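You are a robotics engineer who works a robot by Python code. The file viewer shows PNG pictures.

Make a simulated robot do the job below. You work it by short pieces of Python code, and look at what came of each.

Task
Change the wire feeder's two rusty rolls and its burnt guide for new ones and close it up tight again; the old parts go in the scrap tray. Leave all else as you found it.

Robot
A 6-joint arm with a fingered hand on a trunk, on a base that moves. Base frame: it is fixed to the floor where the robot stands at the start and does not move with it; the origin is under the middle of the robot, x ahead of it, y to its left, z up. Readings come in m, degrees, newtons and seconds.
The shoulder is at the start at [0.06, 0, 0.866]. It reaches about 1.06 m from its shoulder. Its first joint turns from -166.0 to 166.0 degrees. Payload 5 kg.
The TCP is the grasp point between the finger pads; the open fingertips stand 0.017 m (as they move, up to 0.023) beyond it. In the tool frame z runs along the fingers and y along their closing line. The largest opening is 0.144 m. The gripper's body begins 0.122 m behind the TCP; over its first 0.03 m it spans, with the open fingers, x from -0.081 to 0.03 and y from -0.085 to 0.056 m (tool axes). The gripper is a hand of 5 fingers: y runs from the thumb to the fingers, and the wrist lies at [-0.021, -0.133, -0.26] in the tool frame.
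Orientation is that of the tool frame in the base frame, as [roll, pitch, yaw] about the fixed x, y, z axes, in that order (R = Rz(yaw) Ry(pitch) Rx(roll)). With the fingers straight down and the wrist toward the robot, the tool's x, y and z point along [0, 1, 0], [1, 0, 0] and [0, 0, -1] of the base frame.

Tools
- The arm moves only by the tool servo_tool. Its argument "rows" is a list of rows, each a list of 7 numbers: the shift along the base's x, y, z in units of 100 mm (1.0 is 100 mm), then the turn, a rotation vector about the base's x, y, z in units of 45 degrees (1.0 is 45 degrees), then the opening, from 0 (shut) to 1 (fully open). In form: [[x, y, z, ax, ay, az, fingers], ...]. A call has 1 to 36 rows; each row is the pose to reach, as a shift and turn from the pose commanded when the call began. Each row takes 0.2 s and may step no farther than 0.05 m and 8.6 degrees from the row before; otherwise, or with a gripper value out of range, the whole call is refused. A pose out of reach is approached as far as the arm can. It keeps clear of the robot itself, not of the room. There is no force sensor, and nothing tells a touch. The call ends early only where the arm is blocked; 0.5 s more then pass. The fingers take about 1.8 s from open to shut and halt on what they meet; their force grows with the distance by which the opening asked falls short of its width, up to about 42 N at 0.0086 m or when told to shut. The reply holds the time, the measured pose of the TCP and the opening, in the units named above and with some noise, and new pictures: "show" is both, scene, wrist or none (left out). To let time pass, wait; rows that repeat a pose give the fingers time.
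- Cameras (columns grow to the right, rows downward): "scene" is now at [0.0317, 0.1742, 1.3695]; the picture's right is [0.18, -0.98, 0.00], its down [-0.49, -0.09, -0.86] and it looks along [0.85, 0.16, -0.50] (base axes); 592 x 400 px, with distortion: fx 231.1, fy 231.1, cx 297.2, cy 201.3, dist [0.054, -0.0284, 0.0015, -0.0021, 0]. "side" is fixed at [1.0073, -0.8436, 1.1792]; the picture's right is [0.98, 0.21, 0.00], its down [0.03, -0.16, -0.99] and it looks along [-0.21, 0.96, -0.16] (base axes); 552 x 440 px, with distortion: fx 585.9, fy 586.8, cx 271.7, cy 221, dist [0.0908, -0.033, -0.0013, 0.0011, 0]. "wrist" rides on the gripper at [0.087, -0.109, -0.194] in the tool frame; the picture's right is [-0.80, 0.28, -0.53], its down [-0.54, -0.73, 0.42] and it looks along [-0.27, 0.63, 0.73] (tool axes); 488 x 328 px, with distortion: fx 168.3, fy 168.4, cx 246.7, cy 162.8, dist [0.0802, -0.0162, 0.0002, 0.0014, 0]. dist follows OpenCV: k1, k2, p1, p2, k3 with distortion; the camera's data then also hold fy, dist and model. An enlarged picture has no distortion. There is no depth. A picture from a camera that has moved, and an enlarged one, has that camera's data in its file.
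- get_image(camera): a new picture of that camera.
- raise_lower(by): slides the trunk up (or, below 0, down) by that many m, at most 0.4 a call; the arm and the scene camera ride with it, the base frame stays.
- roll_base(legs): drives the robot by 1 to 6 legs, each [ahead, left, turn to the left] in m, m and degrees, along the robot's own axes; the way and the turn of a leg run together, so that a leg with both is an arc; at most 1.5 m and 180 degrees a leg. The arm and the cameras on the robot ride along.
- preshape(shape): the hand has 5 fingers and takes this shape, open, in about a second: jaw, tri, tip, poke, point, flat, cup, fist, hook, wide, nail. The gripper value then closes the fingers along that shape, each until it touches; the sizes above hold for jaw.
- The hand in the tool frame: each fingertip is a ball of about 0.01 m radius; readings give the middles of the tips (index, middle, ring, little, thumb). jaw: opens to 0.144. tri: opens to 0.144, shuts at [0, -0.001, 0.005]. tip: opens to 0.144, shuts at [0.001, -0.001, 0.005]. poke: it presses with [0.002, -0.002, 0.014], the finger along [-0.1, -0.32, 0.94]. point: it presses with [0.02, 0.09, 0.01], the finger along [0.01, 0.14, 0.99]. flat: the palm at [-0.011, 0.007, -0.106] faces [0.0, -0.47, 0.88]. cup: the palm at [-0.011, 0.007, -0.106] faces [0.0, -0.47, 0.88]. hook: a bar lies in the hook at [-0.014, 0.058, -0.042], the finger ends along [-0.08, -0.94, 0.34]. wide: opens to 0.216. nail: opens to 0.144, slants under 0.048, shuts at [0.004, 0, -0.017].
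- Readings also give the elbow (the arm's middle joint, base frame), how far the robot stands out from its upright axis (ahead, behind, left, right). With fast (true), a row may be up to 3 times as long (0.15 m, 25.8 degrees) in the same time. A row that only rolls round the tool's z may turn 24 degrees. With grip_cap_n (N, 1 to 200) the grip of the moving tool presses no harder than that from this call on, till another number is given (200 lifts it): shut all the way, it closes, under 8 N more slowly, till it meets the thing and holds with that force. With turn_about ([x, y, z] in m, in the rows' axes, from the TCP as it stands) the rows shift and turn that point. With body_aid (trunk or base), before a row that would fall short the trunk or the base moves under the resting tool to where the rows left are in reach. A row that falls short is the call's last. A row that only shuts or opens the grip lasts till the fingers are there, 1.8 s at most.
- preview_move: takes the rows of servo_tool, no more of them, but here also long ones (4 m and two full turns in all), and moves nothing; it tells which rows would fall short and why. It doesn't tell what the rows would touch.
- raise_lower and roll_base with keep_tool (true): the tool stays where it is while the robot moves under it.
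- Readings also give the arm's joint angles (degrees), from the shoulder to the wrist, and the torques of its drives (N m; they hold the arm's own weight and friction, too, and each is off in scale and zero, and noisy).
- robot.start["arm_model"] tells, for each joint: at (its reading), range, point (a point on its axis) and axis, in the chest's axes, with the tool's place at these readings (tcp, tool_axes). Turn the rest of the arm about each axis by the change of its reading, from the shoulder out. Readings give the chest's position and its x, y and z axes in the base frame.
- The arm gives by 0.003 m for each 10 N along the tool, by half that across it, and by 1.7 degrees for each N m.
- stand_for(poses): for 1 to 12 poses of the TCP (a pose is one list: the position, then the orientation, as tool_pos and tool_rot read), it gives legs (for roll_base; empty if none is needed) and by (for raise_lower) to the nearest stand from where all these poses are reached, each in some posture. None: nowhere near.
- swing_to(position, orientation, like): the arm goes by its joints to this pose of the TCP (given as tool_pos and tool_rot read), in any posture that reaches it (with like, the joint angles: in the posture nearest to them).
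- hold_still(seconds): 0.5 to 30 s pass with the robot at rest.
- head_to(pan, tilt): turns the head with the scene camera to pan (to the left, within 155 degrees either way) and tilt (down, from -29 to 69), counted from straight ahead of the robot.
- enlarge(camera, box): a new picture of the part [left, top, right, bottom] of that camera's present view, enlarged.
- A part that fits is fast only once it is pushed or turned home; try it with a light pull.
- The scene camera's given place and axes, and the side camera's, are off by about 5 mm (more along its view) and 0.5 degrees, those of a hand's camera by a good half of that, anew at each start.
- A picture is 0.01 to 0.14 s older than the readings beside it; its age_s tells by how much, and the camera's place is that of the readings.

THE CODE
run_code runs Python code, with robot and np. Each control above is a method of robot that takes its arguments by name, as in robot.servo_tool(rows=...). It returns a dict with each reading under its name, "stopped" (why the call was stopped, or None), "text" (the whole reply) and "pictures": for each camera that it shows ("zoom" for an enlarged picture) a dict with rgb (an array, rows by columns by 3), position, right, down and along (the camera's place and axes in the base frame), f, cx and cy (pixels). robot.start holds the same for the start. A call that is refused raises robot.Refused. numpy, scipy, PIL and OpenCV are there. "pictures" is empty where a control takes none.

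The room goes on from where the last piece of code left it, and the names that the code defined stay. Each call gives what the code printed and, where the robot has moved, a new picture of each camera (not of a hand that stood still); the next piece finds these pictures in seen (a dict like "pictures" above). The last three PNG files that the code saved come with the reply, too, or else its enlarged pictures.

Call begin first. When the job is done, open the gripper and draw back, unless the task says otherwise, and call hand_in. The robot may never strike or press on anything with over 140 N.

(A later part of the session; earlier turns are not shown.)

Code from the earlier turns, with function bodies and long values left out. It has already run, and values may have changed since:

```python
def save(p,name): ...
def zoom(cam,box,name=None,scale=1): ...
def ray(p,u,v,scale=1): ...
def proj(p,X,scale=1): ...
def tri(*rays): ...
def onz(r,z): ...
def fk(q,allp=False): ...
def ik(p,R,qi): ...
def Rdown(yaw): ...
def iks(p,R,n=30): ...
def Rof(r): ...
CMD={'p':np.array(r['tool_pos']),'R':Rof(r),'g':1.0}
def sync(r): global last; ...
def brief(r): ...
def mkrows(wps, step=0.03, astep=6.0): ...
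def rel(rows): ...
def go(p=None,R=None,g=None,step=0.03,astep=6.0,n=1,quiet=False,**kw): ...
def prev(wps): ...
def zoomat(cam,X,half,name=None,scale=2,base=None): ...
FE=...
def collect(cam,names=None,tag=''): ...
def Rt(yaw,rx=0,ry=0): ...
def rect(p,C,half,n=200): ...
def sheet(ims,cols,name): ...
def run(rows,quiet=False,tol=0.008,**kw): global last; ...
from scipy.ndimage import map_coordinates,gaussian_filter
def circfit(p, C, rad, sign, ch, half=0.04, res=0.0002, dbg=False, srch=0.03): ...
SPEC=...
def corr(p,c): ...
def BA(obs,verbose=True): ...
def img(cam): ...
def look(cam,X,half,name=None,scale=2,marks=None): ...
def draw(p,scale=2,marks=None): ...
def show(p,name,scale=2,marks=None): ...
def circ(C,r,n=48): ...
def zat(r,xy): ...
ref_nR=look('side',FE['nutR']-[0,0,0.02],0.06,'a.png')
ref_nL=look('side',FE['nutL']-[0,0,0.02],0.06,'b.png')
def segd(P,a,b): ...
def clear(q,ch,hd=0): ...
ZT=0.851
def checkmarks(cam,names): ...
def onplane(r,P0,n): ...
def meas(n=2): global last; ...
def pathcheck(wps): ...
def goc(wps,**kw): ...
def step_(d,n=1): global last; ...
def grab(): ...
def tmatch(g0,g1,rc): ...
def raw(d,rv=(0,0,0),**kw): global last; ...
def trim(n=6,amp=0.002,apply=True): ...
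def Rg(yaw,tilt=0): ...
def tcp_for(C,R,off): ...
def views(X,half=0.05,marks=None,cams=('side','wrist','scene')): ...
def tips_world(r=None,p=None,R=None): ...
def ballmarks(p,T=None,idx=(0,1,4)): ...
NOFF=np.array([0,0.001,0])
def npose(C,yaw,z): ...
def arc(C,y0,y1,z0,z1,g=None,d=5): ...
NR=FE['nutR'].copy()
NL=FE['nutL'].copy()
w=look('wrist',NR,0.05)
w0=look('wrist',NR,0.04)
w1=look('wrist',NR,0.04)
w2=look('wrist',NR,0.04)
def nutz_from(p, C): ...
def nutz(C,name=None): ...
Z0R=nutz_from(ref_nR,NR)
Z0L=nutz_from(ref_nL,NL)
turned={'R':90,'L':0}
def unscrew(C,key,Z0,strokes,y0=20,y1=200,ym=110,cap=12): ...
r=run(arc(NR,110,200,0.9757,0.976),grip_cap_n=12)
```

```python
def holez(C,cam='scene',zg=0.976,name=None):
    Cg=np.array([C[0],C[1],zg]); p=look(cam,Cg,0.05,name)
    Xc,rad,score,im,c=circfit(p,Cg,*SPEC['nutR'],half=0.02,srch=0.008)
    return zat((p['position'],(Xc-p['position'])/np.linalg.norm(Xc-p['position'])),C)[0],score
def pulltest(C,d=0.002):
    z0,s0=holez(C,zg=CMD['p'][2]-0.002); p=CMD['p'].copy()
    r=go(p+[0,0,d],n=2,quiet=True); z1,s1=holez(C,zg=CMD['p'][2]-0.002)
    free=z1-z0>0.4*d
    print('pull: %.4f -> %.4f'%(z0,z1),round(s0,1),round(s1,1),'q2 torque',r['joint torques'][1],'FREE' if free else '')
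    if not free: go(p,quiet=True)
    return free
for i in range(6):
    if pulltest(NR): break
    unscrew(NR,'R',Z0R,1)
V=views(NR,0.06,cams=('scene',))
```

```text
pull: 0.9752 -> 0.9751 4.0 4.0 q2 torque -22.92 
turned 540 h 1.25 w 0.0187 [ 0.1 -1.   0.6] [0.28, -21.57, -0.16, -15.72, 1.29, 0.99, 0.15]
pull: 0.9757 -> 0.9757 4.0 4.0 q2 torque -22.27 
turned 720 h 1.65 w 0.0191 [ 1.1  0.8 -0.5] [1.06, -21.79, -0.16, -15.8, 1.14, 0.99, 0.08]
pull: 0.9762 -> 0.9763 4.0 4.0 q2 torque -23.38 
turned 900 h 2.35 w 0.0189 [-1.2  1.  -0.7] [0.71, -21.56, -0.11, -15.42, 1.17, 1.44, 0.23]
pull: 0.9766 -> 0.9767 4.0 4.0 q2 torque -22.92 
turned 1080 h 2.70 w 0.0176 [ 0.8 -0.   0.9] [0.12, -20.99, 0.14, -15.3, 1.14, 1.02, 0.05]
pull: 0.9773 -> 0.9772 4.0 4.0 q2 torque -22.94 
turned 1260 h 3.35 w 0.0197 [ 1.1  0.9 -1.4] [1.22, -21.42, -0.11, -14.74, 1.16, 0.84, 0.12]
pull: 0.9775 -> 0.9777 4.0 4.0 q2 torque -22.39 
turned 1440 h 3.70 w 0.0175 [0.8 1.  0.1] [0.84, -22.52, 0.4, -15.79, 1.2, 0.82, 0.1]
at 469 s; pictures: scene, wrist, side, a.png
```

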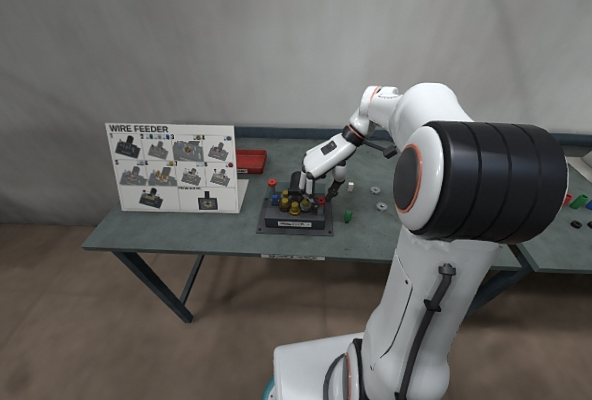

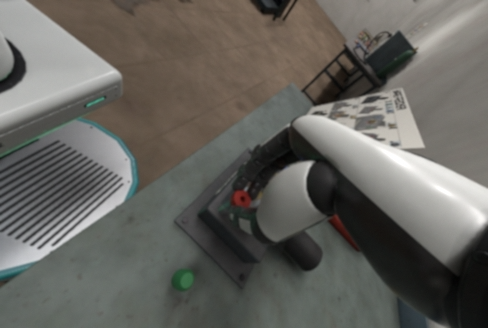

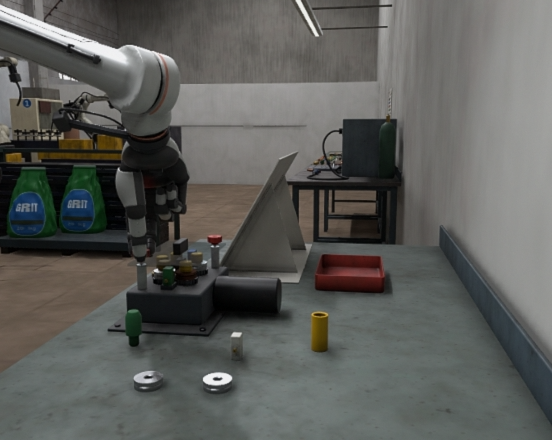

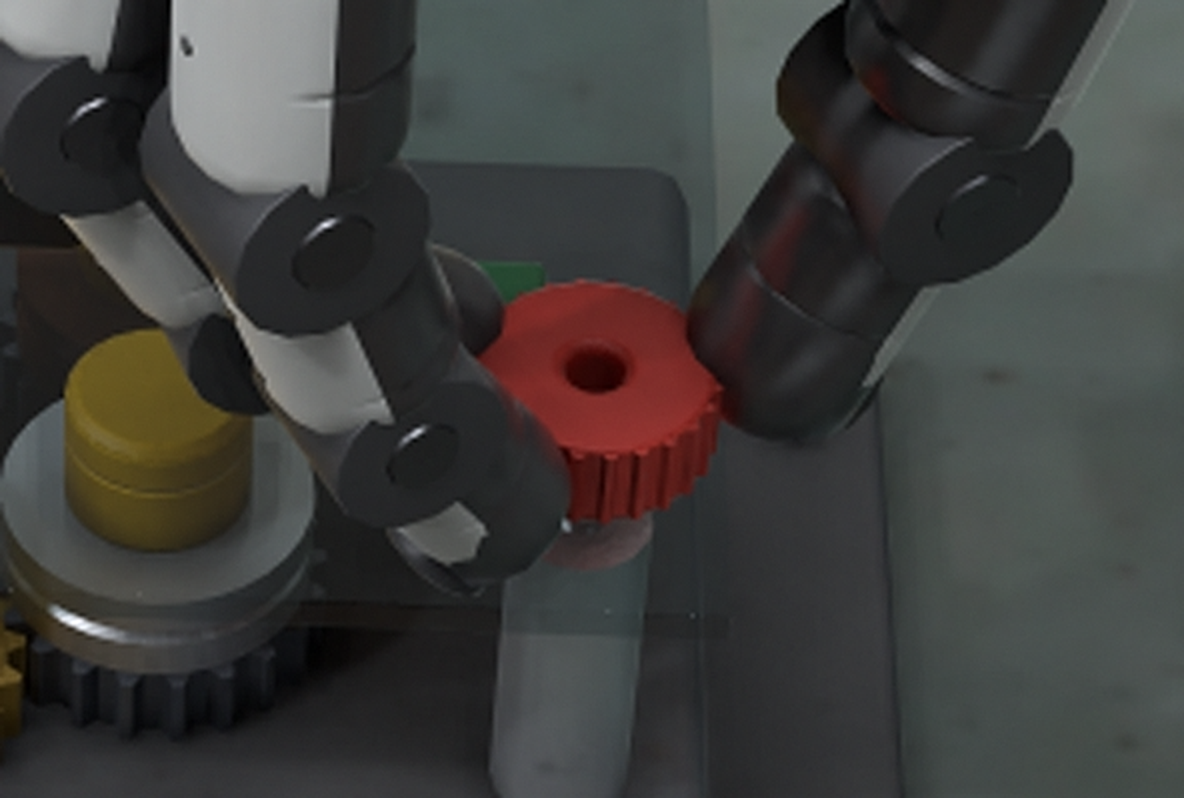

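```python
for i in range(3):
    if pulltest(NR): break
    unscrew(NR,'R',Z0R,1)
z=CMD['p'][2]
V=views(NR,0.06,cams=('scene','side'))
```

```text
pull: 0.9781 -> 0.9782 4.0 4.0 q2 torque -23.59 
turned 1620 h 4.40 w 0.0168 [-0.1  1.7 -0.8] [1.64, -20.91, 0.1, -15.39, 0.48, 0.66, 0.02]
pull: 0.9786 -> 0.9787 4.0 4.0 q2 torque -22.33 
turned 1800 h 4.70 w 0.0205 [ 1.1 -0.5 -0.5] [0.87, -21.1, -0.06, -15.39, 0.88, 0.93, 0.06]
pull: 0.9802 -> 0.9812 3.9 3.9 q2 torque -21.06 FREE
at 508 s; pictures: scene, wrist, side, a.png, b.png
```

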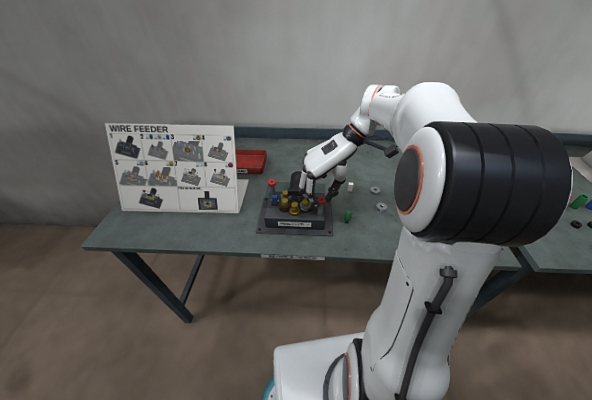

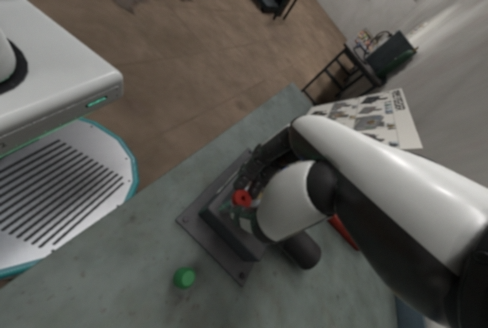

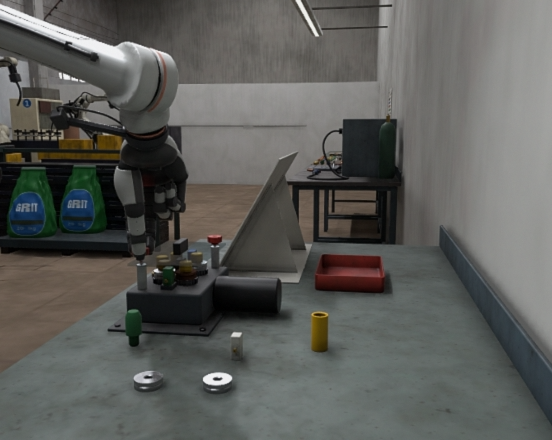

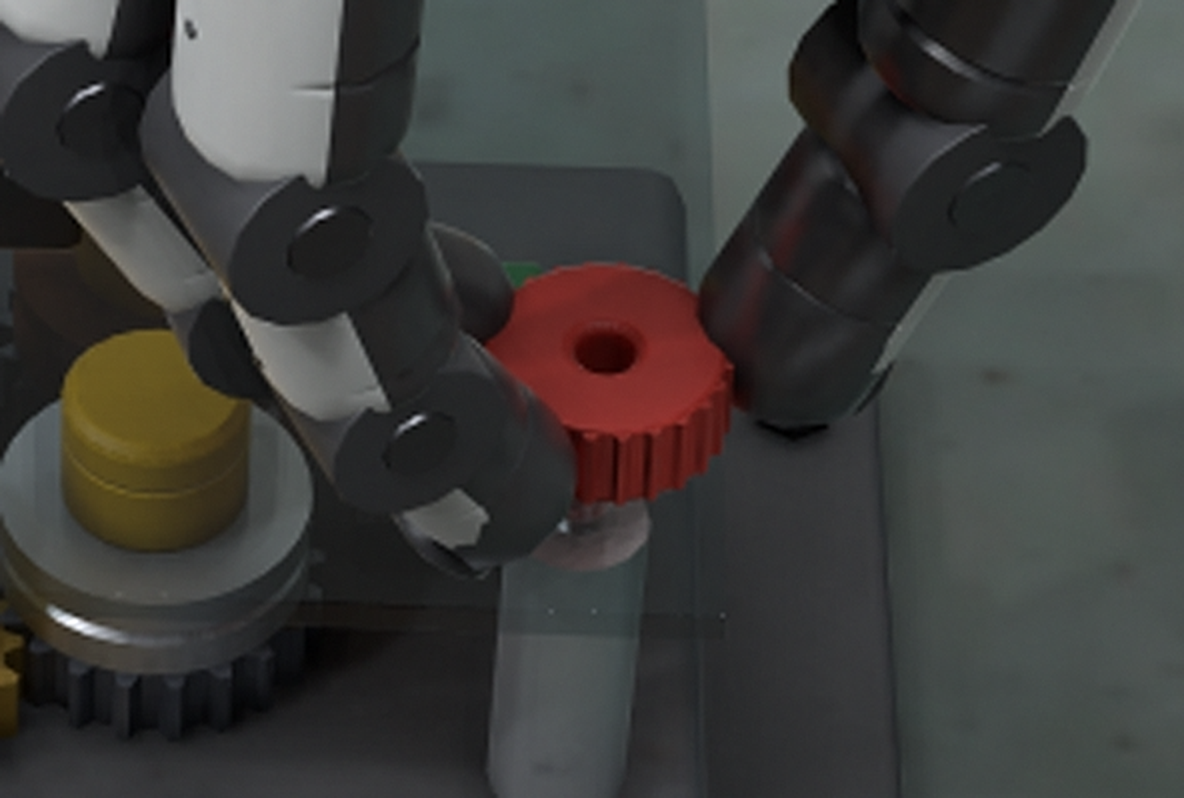

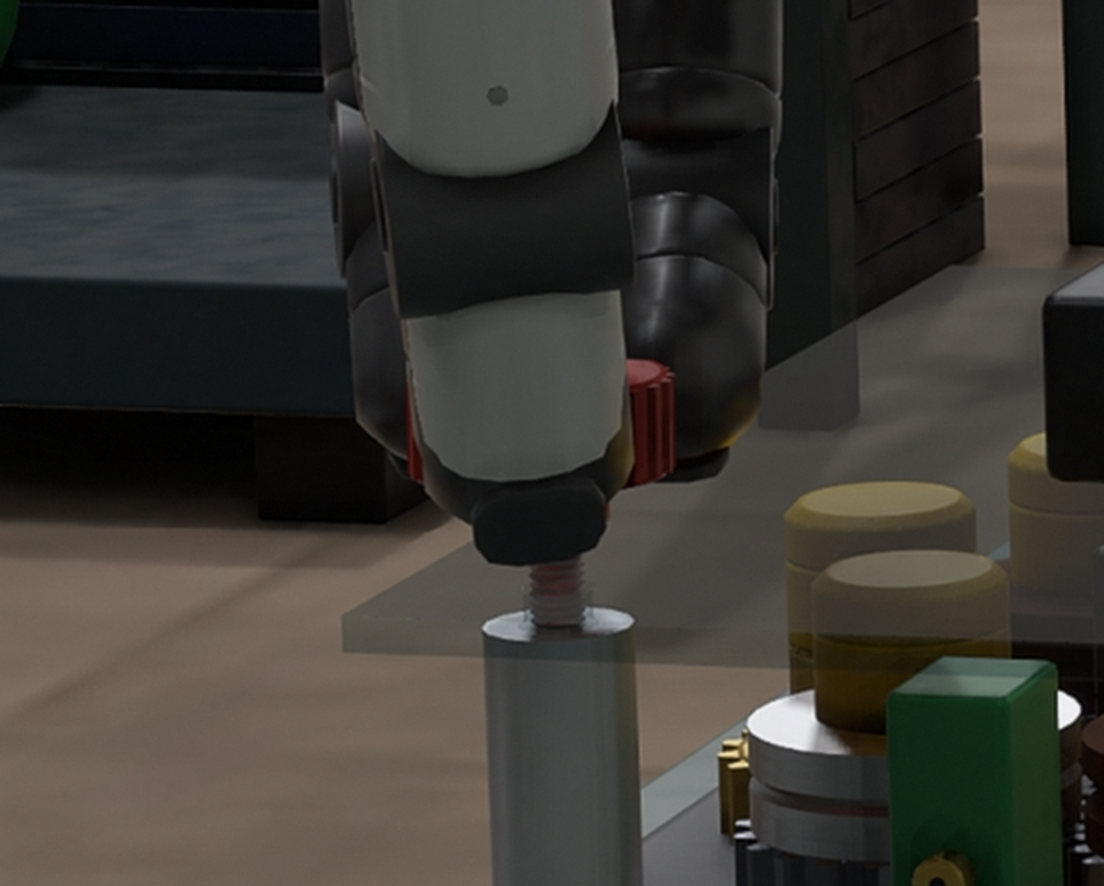

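```python
go(CMD['p']+[0,0,0.012],step=0.002,grip_cap_n=8)
go(CMD['p']+[0,0,0.03],step=0.01)
s=look('side',NR-[0,0,0.01],0.05,'c.png')
PN={'R':np.array([0.61,-0.17]),'L':np.array([0.61,-0.25])}
goc([([0.60,-0.1,1.03],Rdown(150),None),(*npose(PN['R'],110,0.98),None),(*npose(PN['R'],110,0.885),None)],step=0.02)
trim(4)
V=views([*PN['R'],0.87],0.05,cams=('side','wrist'),marks=[circ([*PN['R'],ZT],0.007),circ([*PN['R'],ZT+0.0165],0.007)])
```

```text
t 509.4 pos [0.5925 0.0516 0.994 ] rot [-179.9, -0.3, -160.1] w 0.0182 q [14.9, 9.5, 0.0, 98.2, 0.8, 105.9, -149.8] stop None
t 510.5 pos [0.5936 0.0523 1.0256] rot [-179.9, -0.3, -160.1] w 0.0174 q [14.8, 8.6, 0.0, 94.9, -1.6, 110.6, -149.7] stop None
ik err 0.0000 card clear 0.268 qmin [  18.  -10.    0.   97.    1.   43. -146.] qmax [ 42.   7.   0. 129.  36. 108. -83.]
t 516.3 pos [ 0.6105 -0.1706  0.885 ] rot [-179.8, -0.5, 109.6] w 0.0176 q [42.2, -2.6, 0.0, 128.7, 36.2, 43.3, -92.8] stop None
trim [-1.5  0.7  0.9] [-0.39 -0.38  0.3 ]
at 519 s; pictures: scene, wrist, side, c.png, a.png, b.png
```

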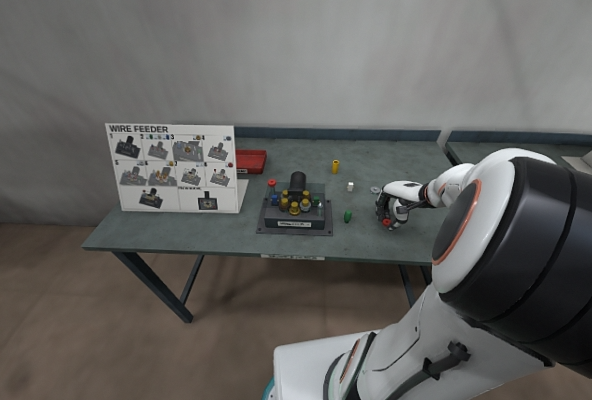

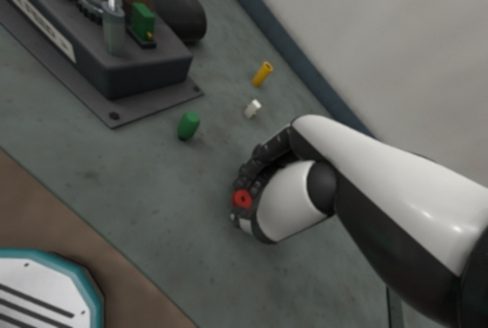

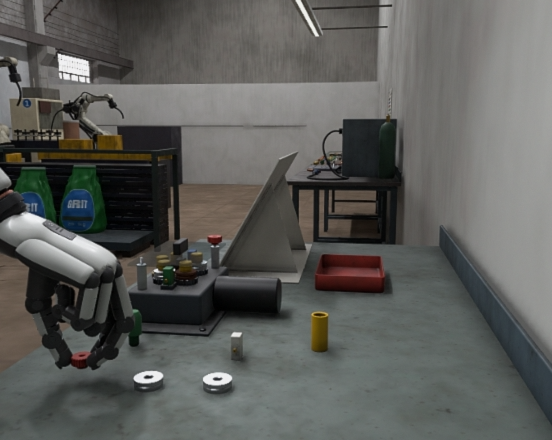

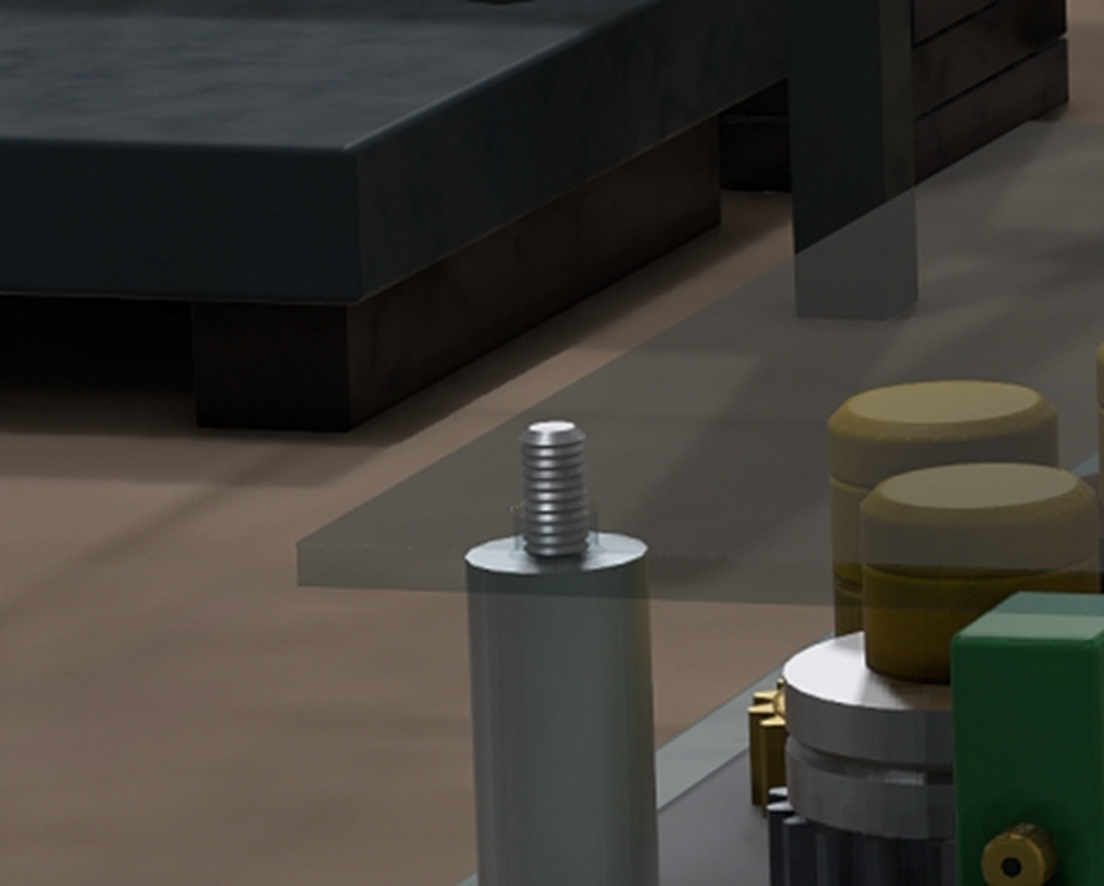

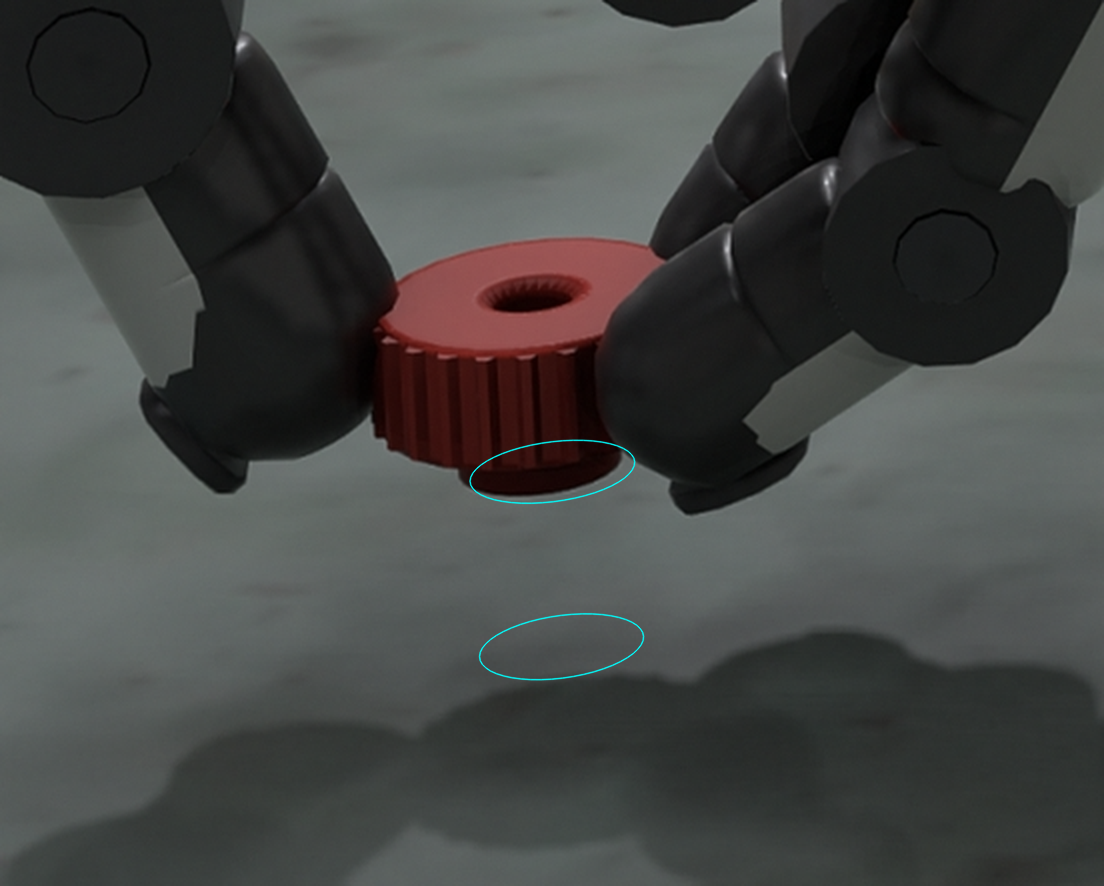

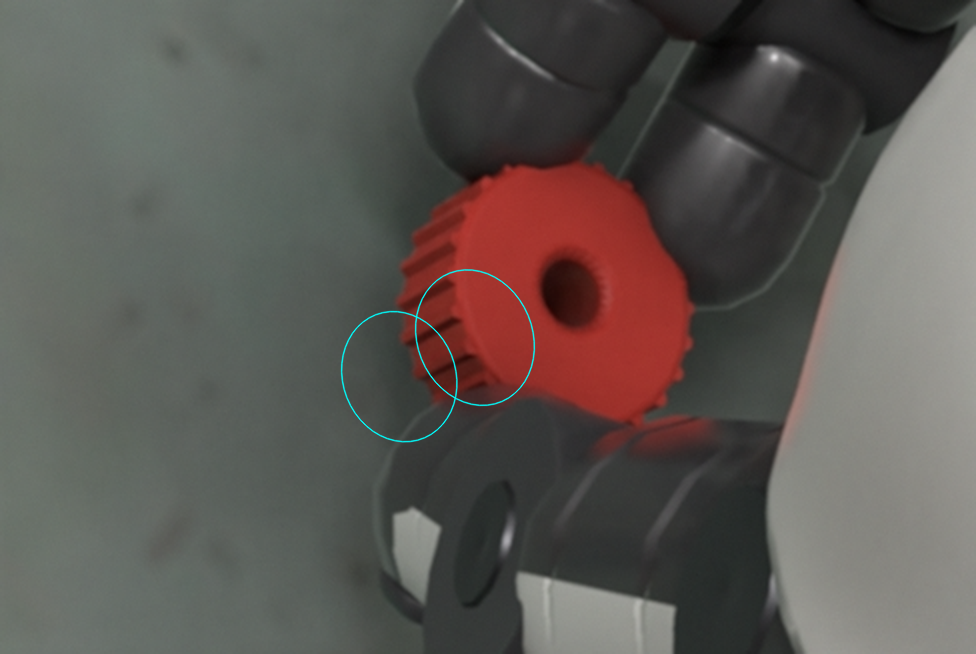

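```python
STUDR=s
go(*npose(PN['R'],110,0.8678),step=0.003)
go(g=0.3,n=3); go(n=1)
go(*npose(PN['R'],110,1.03),step=0.02)
p=look('side',[*PN['R'],0.867],0.05,'c.png')
goc([(*npose(NR,110,1.05),None),(*npose(NL,110,1.04),None),(*npose(NL,60,1.0),0.28)])
trim()
w=look('wrist',NL,0.05); print(circfit(w,NL,*SPEC['nutR'],srch=0.006)[:3],NL)
go(*npose(NL,60,0.9755),step=0.005)
V=views(NL,0.06,cams=('side','wrist'))
```

```text
t 520.8 pos [ 0.6097 -0.171   0.8676] rot [179.9, 0.0, 110.2] w 0.0206 q [42.2, -1.5, 0.0, 130.2, 40.0, 41.0, -96.7] stop None
t 522.8 pos [ 0.6097 -0.1709  0.868 ] rot [179.8, 0.0, 110.2] w 0.0425 q [42.2, -1.5, 0.0, 130.2, 40.1, 41.0, -96.7] stop None
t 523.1 pos [ 0.6097 -0.1709  0.8681] rot [179.8, 0.0, 110.2] w 0.0428 q [42.2, -1.5, 0.0, 130.2, 40.0, 41.0, -96.7] stop None
t 525.4 pos [ 0.6069 -0.1709  1.0316] rot [179.8, 0.1, 110.2] w 0.0428 q [42.3, -12.1, 0.0, 116.3, 16.7, 62.9, -79.9] stop None
ik err 0.0000 card clear 0.066 qmin [-27. -22.   0.  96. -61.  47. -74.] qmax [ 38.  11.   0. 122.  15.  78.  64.]
t 531.6 pos [0.6658 0.2226 1.0005] rot [179.5, 0.1, 60.2] w 0.0412 q [-26.7, 10.2, 0.0, 96.4, -60.9, 77.3, 63.7] stop None
trim [ 0.1  0.2 -0.4] [ 0.34  0.38 -0.2 ]
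(array([0.6673, 0.2211, 0.974 ]), np.float64(0.0035034317723030345), np.float64(3.9452688728588208)) [0.667  0.2227 0.974 ]
t 536.8 pos [0.6656 0.2224 0.9753] rot [-179.6, 0.1, 60.2] w 0.0412 q [-26.2, 11.2, 0.0, 98.5, -59.9, 74.1, 66.2] stop None
at 537 s; pictures: scene, wrist, side, c.png, a.png, b.png
```

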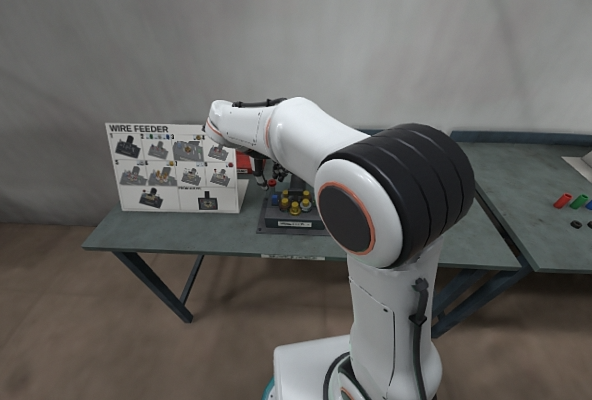

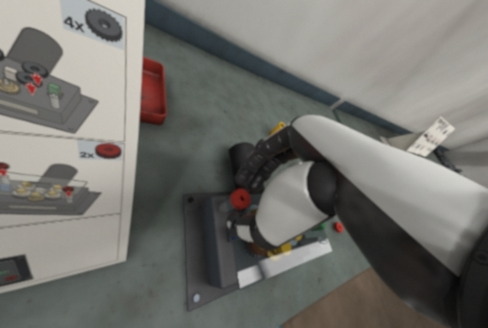

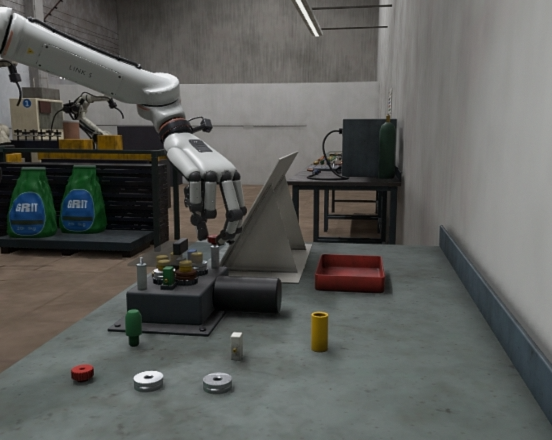

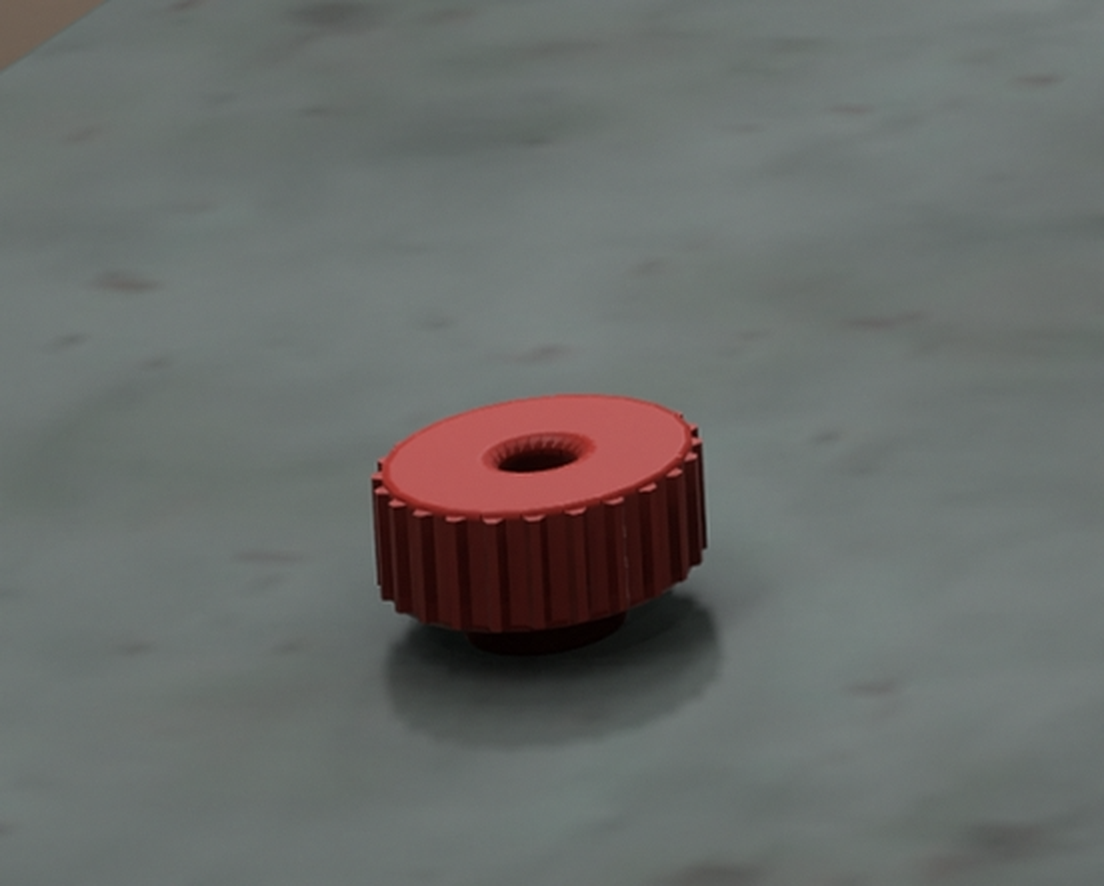

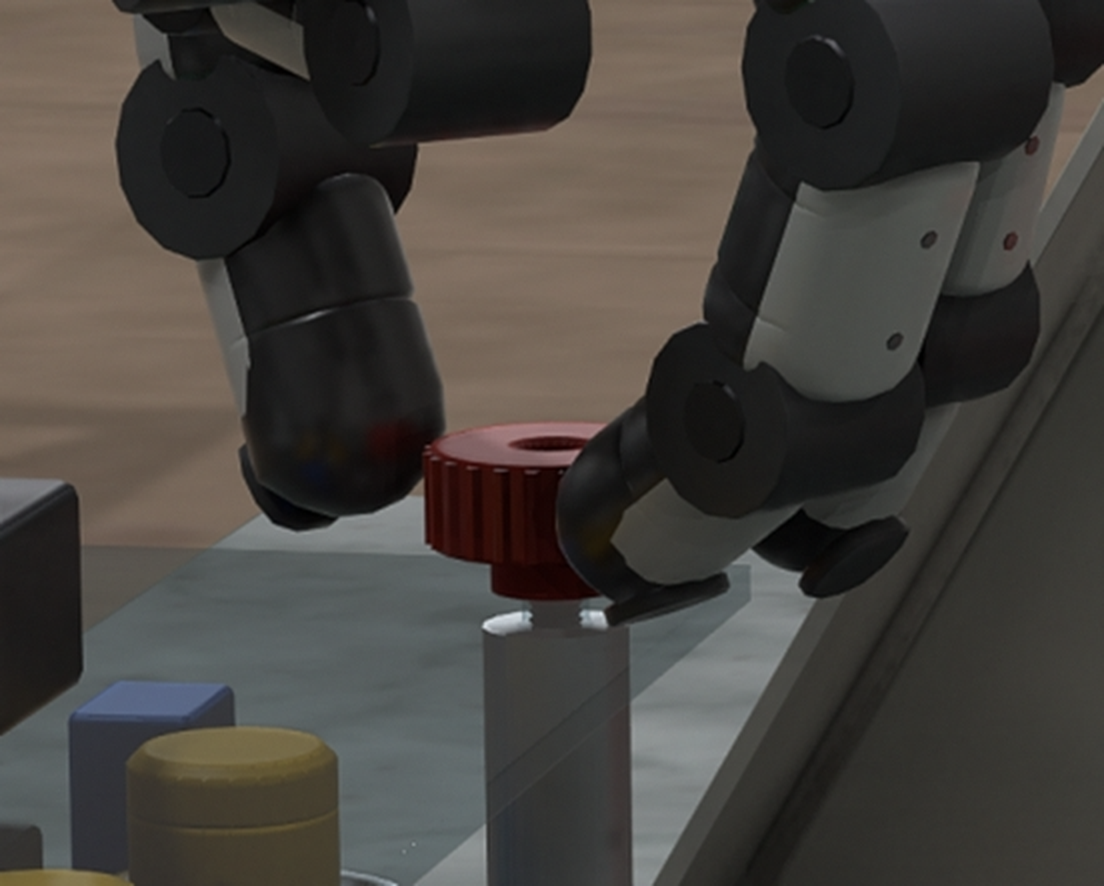

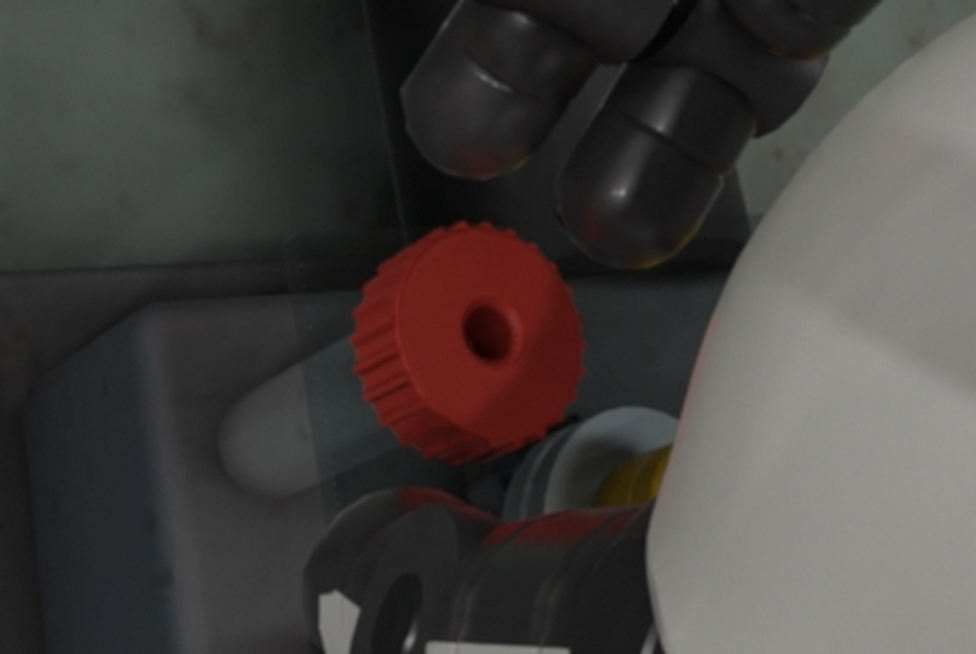

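```python
assert pathcheck([(p,R,None) for p,R,g in arc(NL,60,45,0.9755,0.9755)+arc(NL,45,225,0.9755,0.9755)])
run(arc(NL,60,45,0.9755,0.9755))
r=go(g=0.0,grip_cap_n=20); go(n=1)
r=run(arc(NL,45,225,0.9755,0.976,d=4)); turned['L']=180; print(r['joint torques'])
for i in range(4):
    unscrew(NL,'L',Z0L,1,45,225,110)
pulltest(NL)
V=views(NL,0.06,cams=('scene',))
```

```text
ik err 0.0000 card clear 0.061 qmin [ -28.    2.    0.   63.  -65.   36. -158.] qmax [ -1.  36.   0. 110.  21. 121.  74.]
t 537.7 pos [0.6648 0.2233 0.9759] rot [179.8, 0.0, 44.7] w 0.0409 q [-27.9, 16.5, 0.0, 91.7, -64.7, 88.4, 73.8] stop None
t 539.2 pos [0.6645 0.2237 0.9757] rot [179.9, 0.2, 44.8] w 0.0185 q [-27.9, 16.5, 0.0, 91.7, -64.6, 88.4, 73.5] stop None
t 539.9 pos [0.6645 0.2237 0.9759] rot [-180.0, 0.2, 44.8] w 0.0166 q [-27.9, 16.5, 0.0, 91.7, -64.6, 88.3, 73.5] stop None
t 549.9 pos [0.669  0.2205 0.9769] rot [-179.9, 0.4, -135.3] w 0.0155 q [-3.6, 35.6, 0.0, 63.5, -8.2, 120.5, -158.2] stop None
[-3.65, -31.09, -0.07, -14.45, 3.14, 2.82, 0.31]
turned 180 h 0.50 w 0.0184 [-0.3  0.3  0.2] [-0.51, -31.11, -0.36, -14.6, 1.54, 2.05, 0.24]
turned 360 h 0.70 w 0.0158 [-0.7 -0.6 -0.6] [-2.49, -31.48, -0.08, -14.58, 2.42, 2.38, 0.26]
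turned 540 h 1.45 w 0.0188 [-1.8 -0.  -0.1] [-2.05, -31.13, -0.09, -15.01, 2.38, 2.19, 0.17]
turned 720 h 1.55 w 0.0197 [0.7 1.1 0.4] [-0.69, -32.01, -0.36, -14.66, 2.64, 2.37, 0.32]
pull: 0.9762 -> 0.9761 4.0 3.9 q2 torque -32.73
at 622 s; pictures: scene, wrist, side, a.png
```

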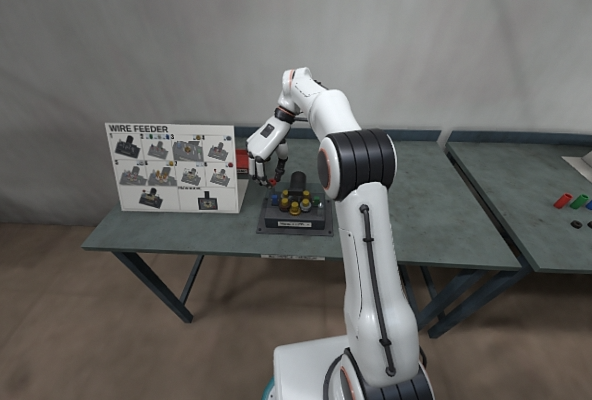

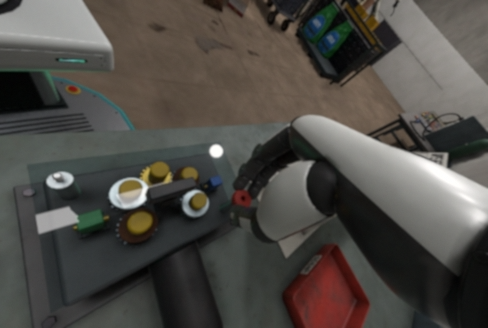

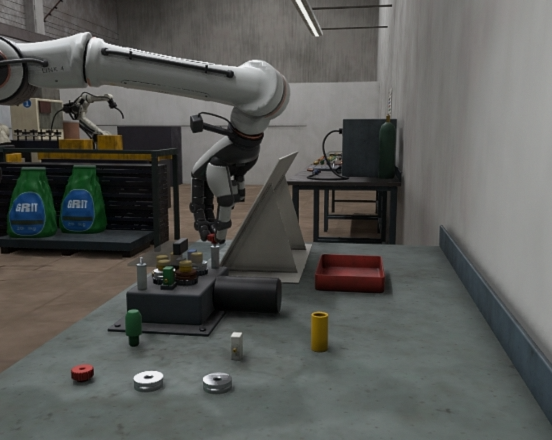

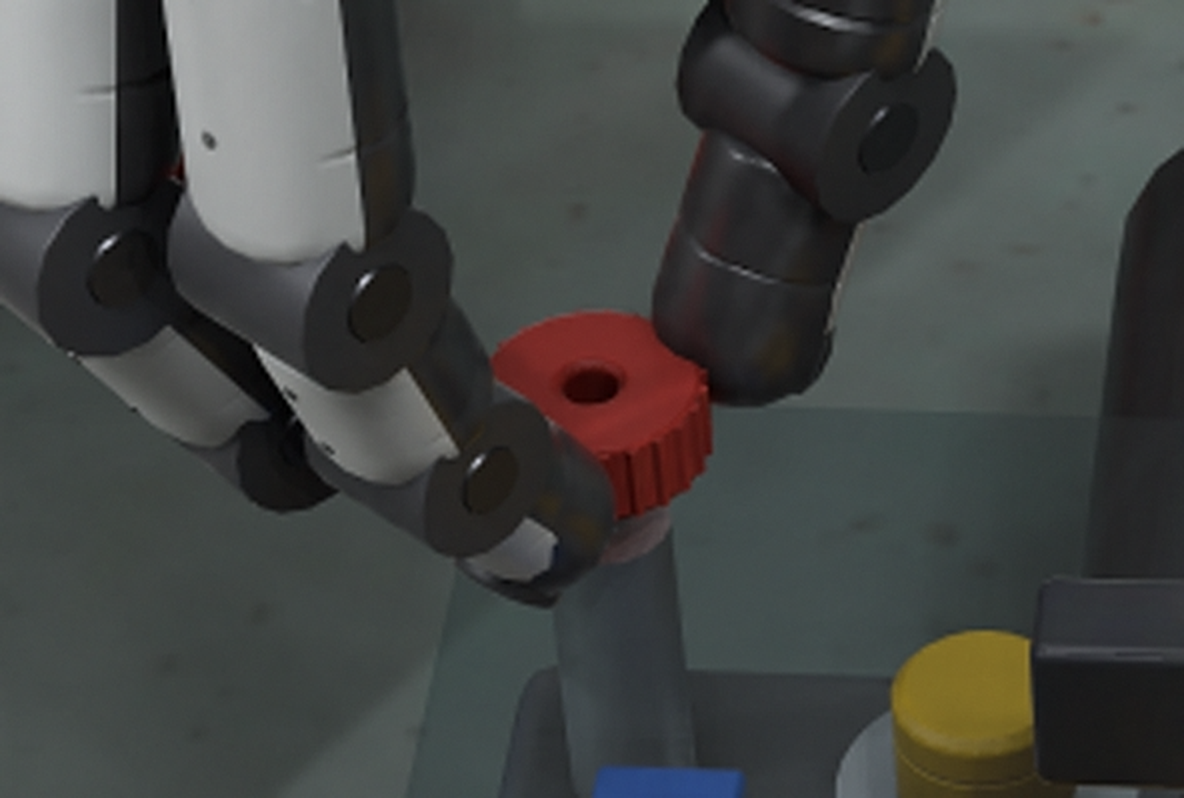

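```python
for i in range(8):
    unscrew(NL,'L',Z0L,1,45,225,110)
    if turned['L']>=1620 and pulltest(NL): break
V=views(NL,0.06,cams=('scene','side'))
```

```text
turned 900 h 2.45 w 0.0185 [ 0.5 -0.3 -0.3] [-2.47, -30.45, 0.11, -14.82, 2.03, 2.0, 0.17]
turned 1080 h 2.55 w 0.018 [ 0.5 -0.3  0.6] [-0.88, -31.49, 0.01, -15.58, 2.09, 1.59, 0.07]
turned 1260 h 3.40 w 0.0166 [-0.1 -0.4  0.6] [-1.64, -31.07, -0.4, -14.52, 2.38, 2.4, 0.2]
turned 1440 h 3.55 w 0.0169 [-0.4 -2.1  0.2] [-2.02, -30.35, 0.02, -12.91, 2.47, 2.48, 0.13]
pull: 0.9781 -> 0.9780 3.9 3.9 q2 torque -31.83 
turned 1620 h 4.45 w 0.0159 [0.3 1.1 0.1] [-2.49, -30.75, -0.48, -14.08, 2.48, 2.5, 0.29]
pull: 0.9786 -> 0.9786 3.9 3.9 q2 torque -34.16 
turned 1800 h 4.55 w 0.0184 [-0.4 -1.3 -0.4] [-1.27, -30.97, 0.04, -14.63, 1.79, 1.87, 0.21]
pull: 0.9796 -> 0.9789 4.0 3.9 q2 torque -31.46 
turned 1980 h 4.50 w 0.0197 [-0.   0.4  0.2] [-1.16, -30.52, -0.06, -15.09, 1.72, 2.11, 0.22]
pull: 0.9798 -> 0.9816 4.0 4.0 q2 torque -31.36 FREE
at 751 s; pictures: scene, wrist, side, a.png, b.png
```

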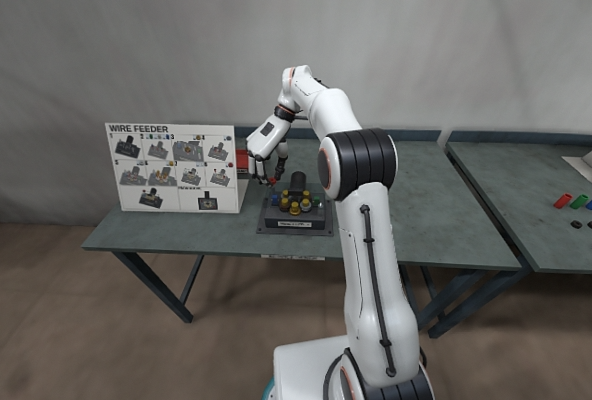

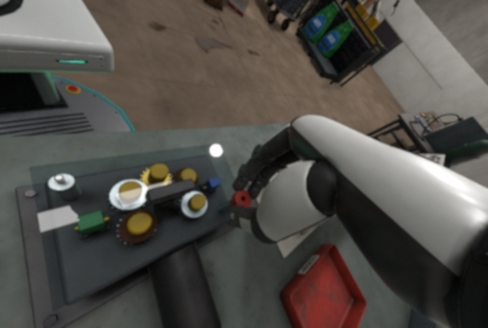

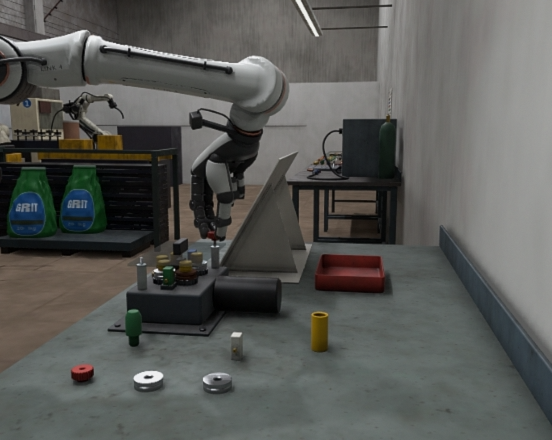

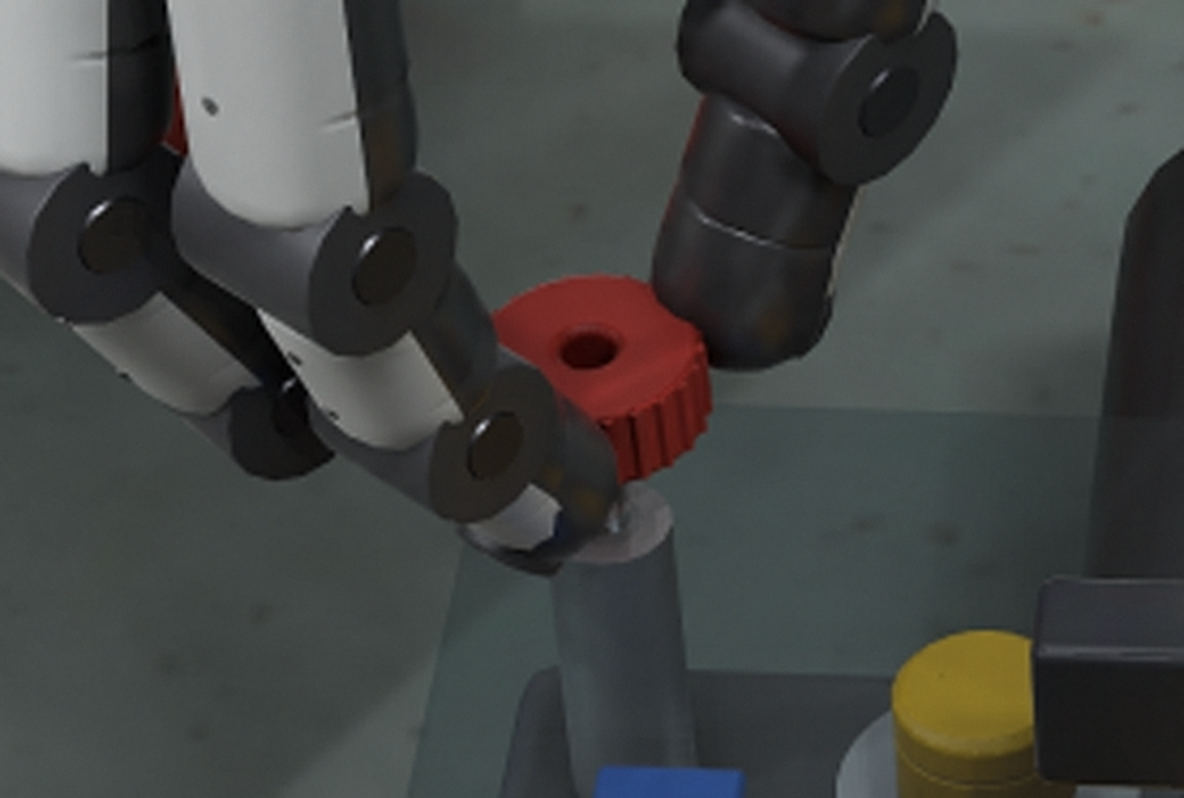

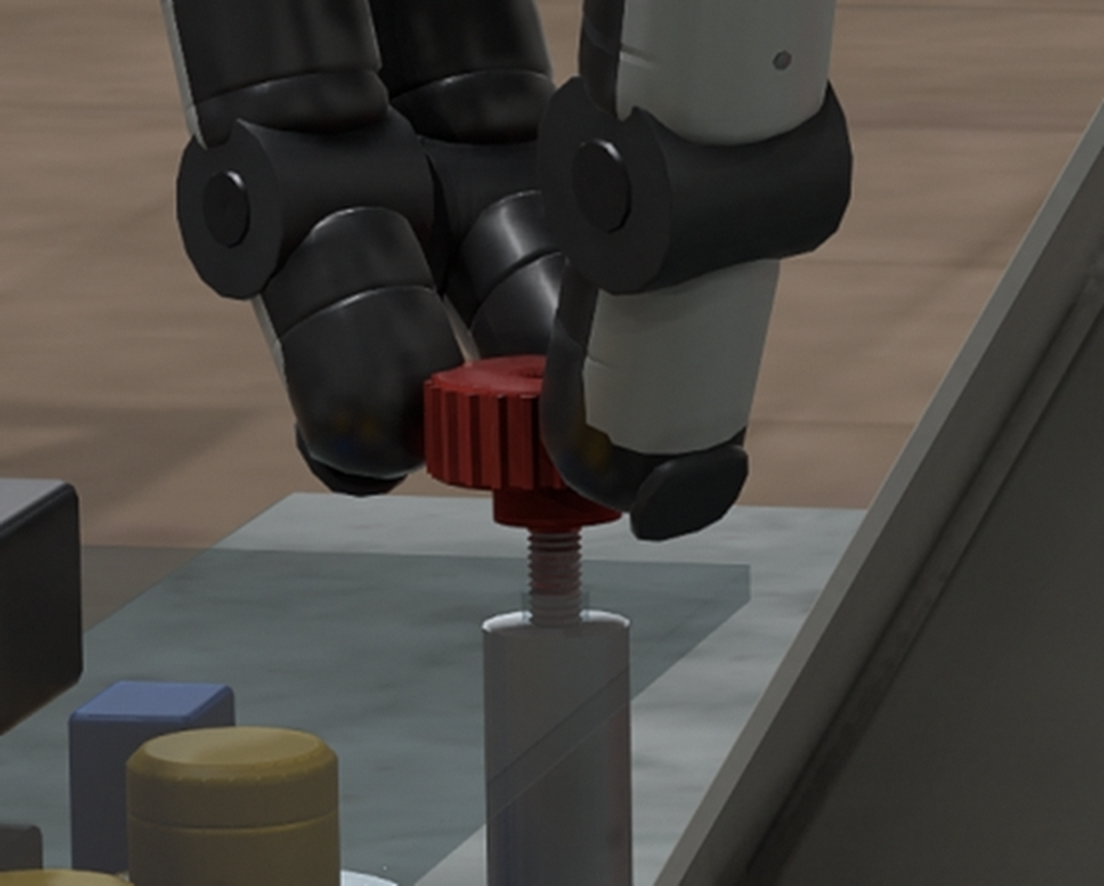

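```python
go(CMD['p']+[0,0,0.01],step=0.002,grip_cap_n=7)
go(CMD['p']+[0,0,0.04],step=0.01)
STUDL=look('side',NL-[0,0,0.01],0.05,'c.png')
goc([([0.62,0.05,1.04],Rdown(170),None),(*npose(PN['L'],110,0.98),None),(*npose(PN['L'],110,0.885),None)],step=0.02)
trim(4)
V=views([*PN['L'],0.87],0.05,cams=('side','wrist'),marks=[circ([*PN['L'],ZT],0.007),circ([*PN['L'],ZT+0.0165],0.007)])
```

```text
t 752.7 pos [0.6668 0.2222 0.993 ] rot [-179.5, 0.0, -135.1] w 0.0182 q [-3.9, 35.5, 0.0, 61.4, -10.2, 123.5, -158.5] stop None
t 753.9 pos [0.6681 0.2229 1.0327] rot [-179.4, 0.1, -135.0] w 0.0183 q [-3.8, 35.7, 0.0, 55.6, -14.4, 131.1, -160.3] stop None
ik err 0.0000 card clear 0.091 qmin [  -2.   -5.    0.   62.  -10.   51. -155.] qmax [ 52.  31.   0. 122.  34. 125. -94.]
t 761.5 pos [ 0.6076 -0.2498  0.8855] rot [-179.7, 0.3, 110.2] w 0.0197 q [51.6, 3.0, 0.0, 122.3, 33.9, 50.1, -102.6] stop None
trim [0.9 0.7 0.6] [ 0.38 -0.18 -0.2 ]
at 764 s; pictures: scene, wrist, side, c.png, a.png, b.png
```

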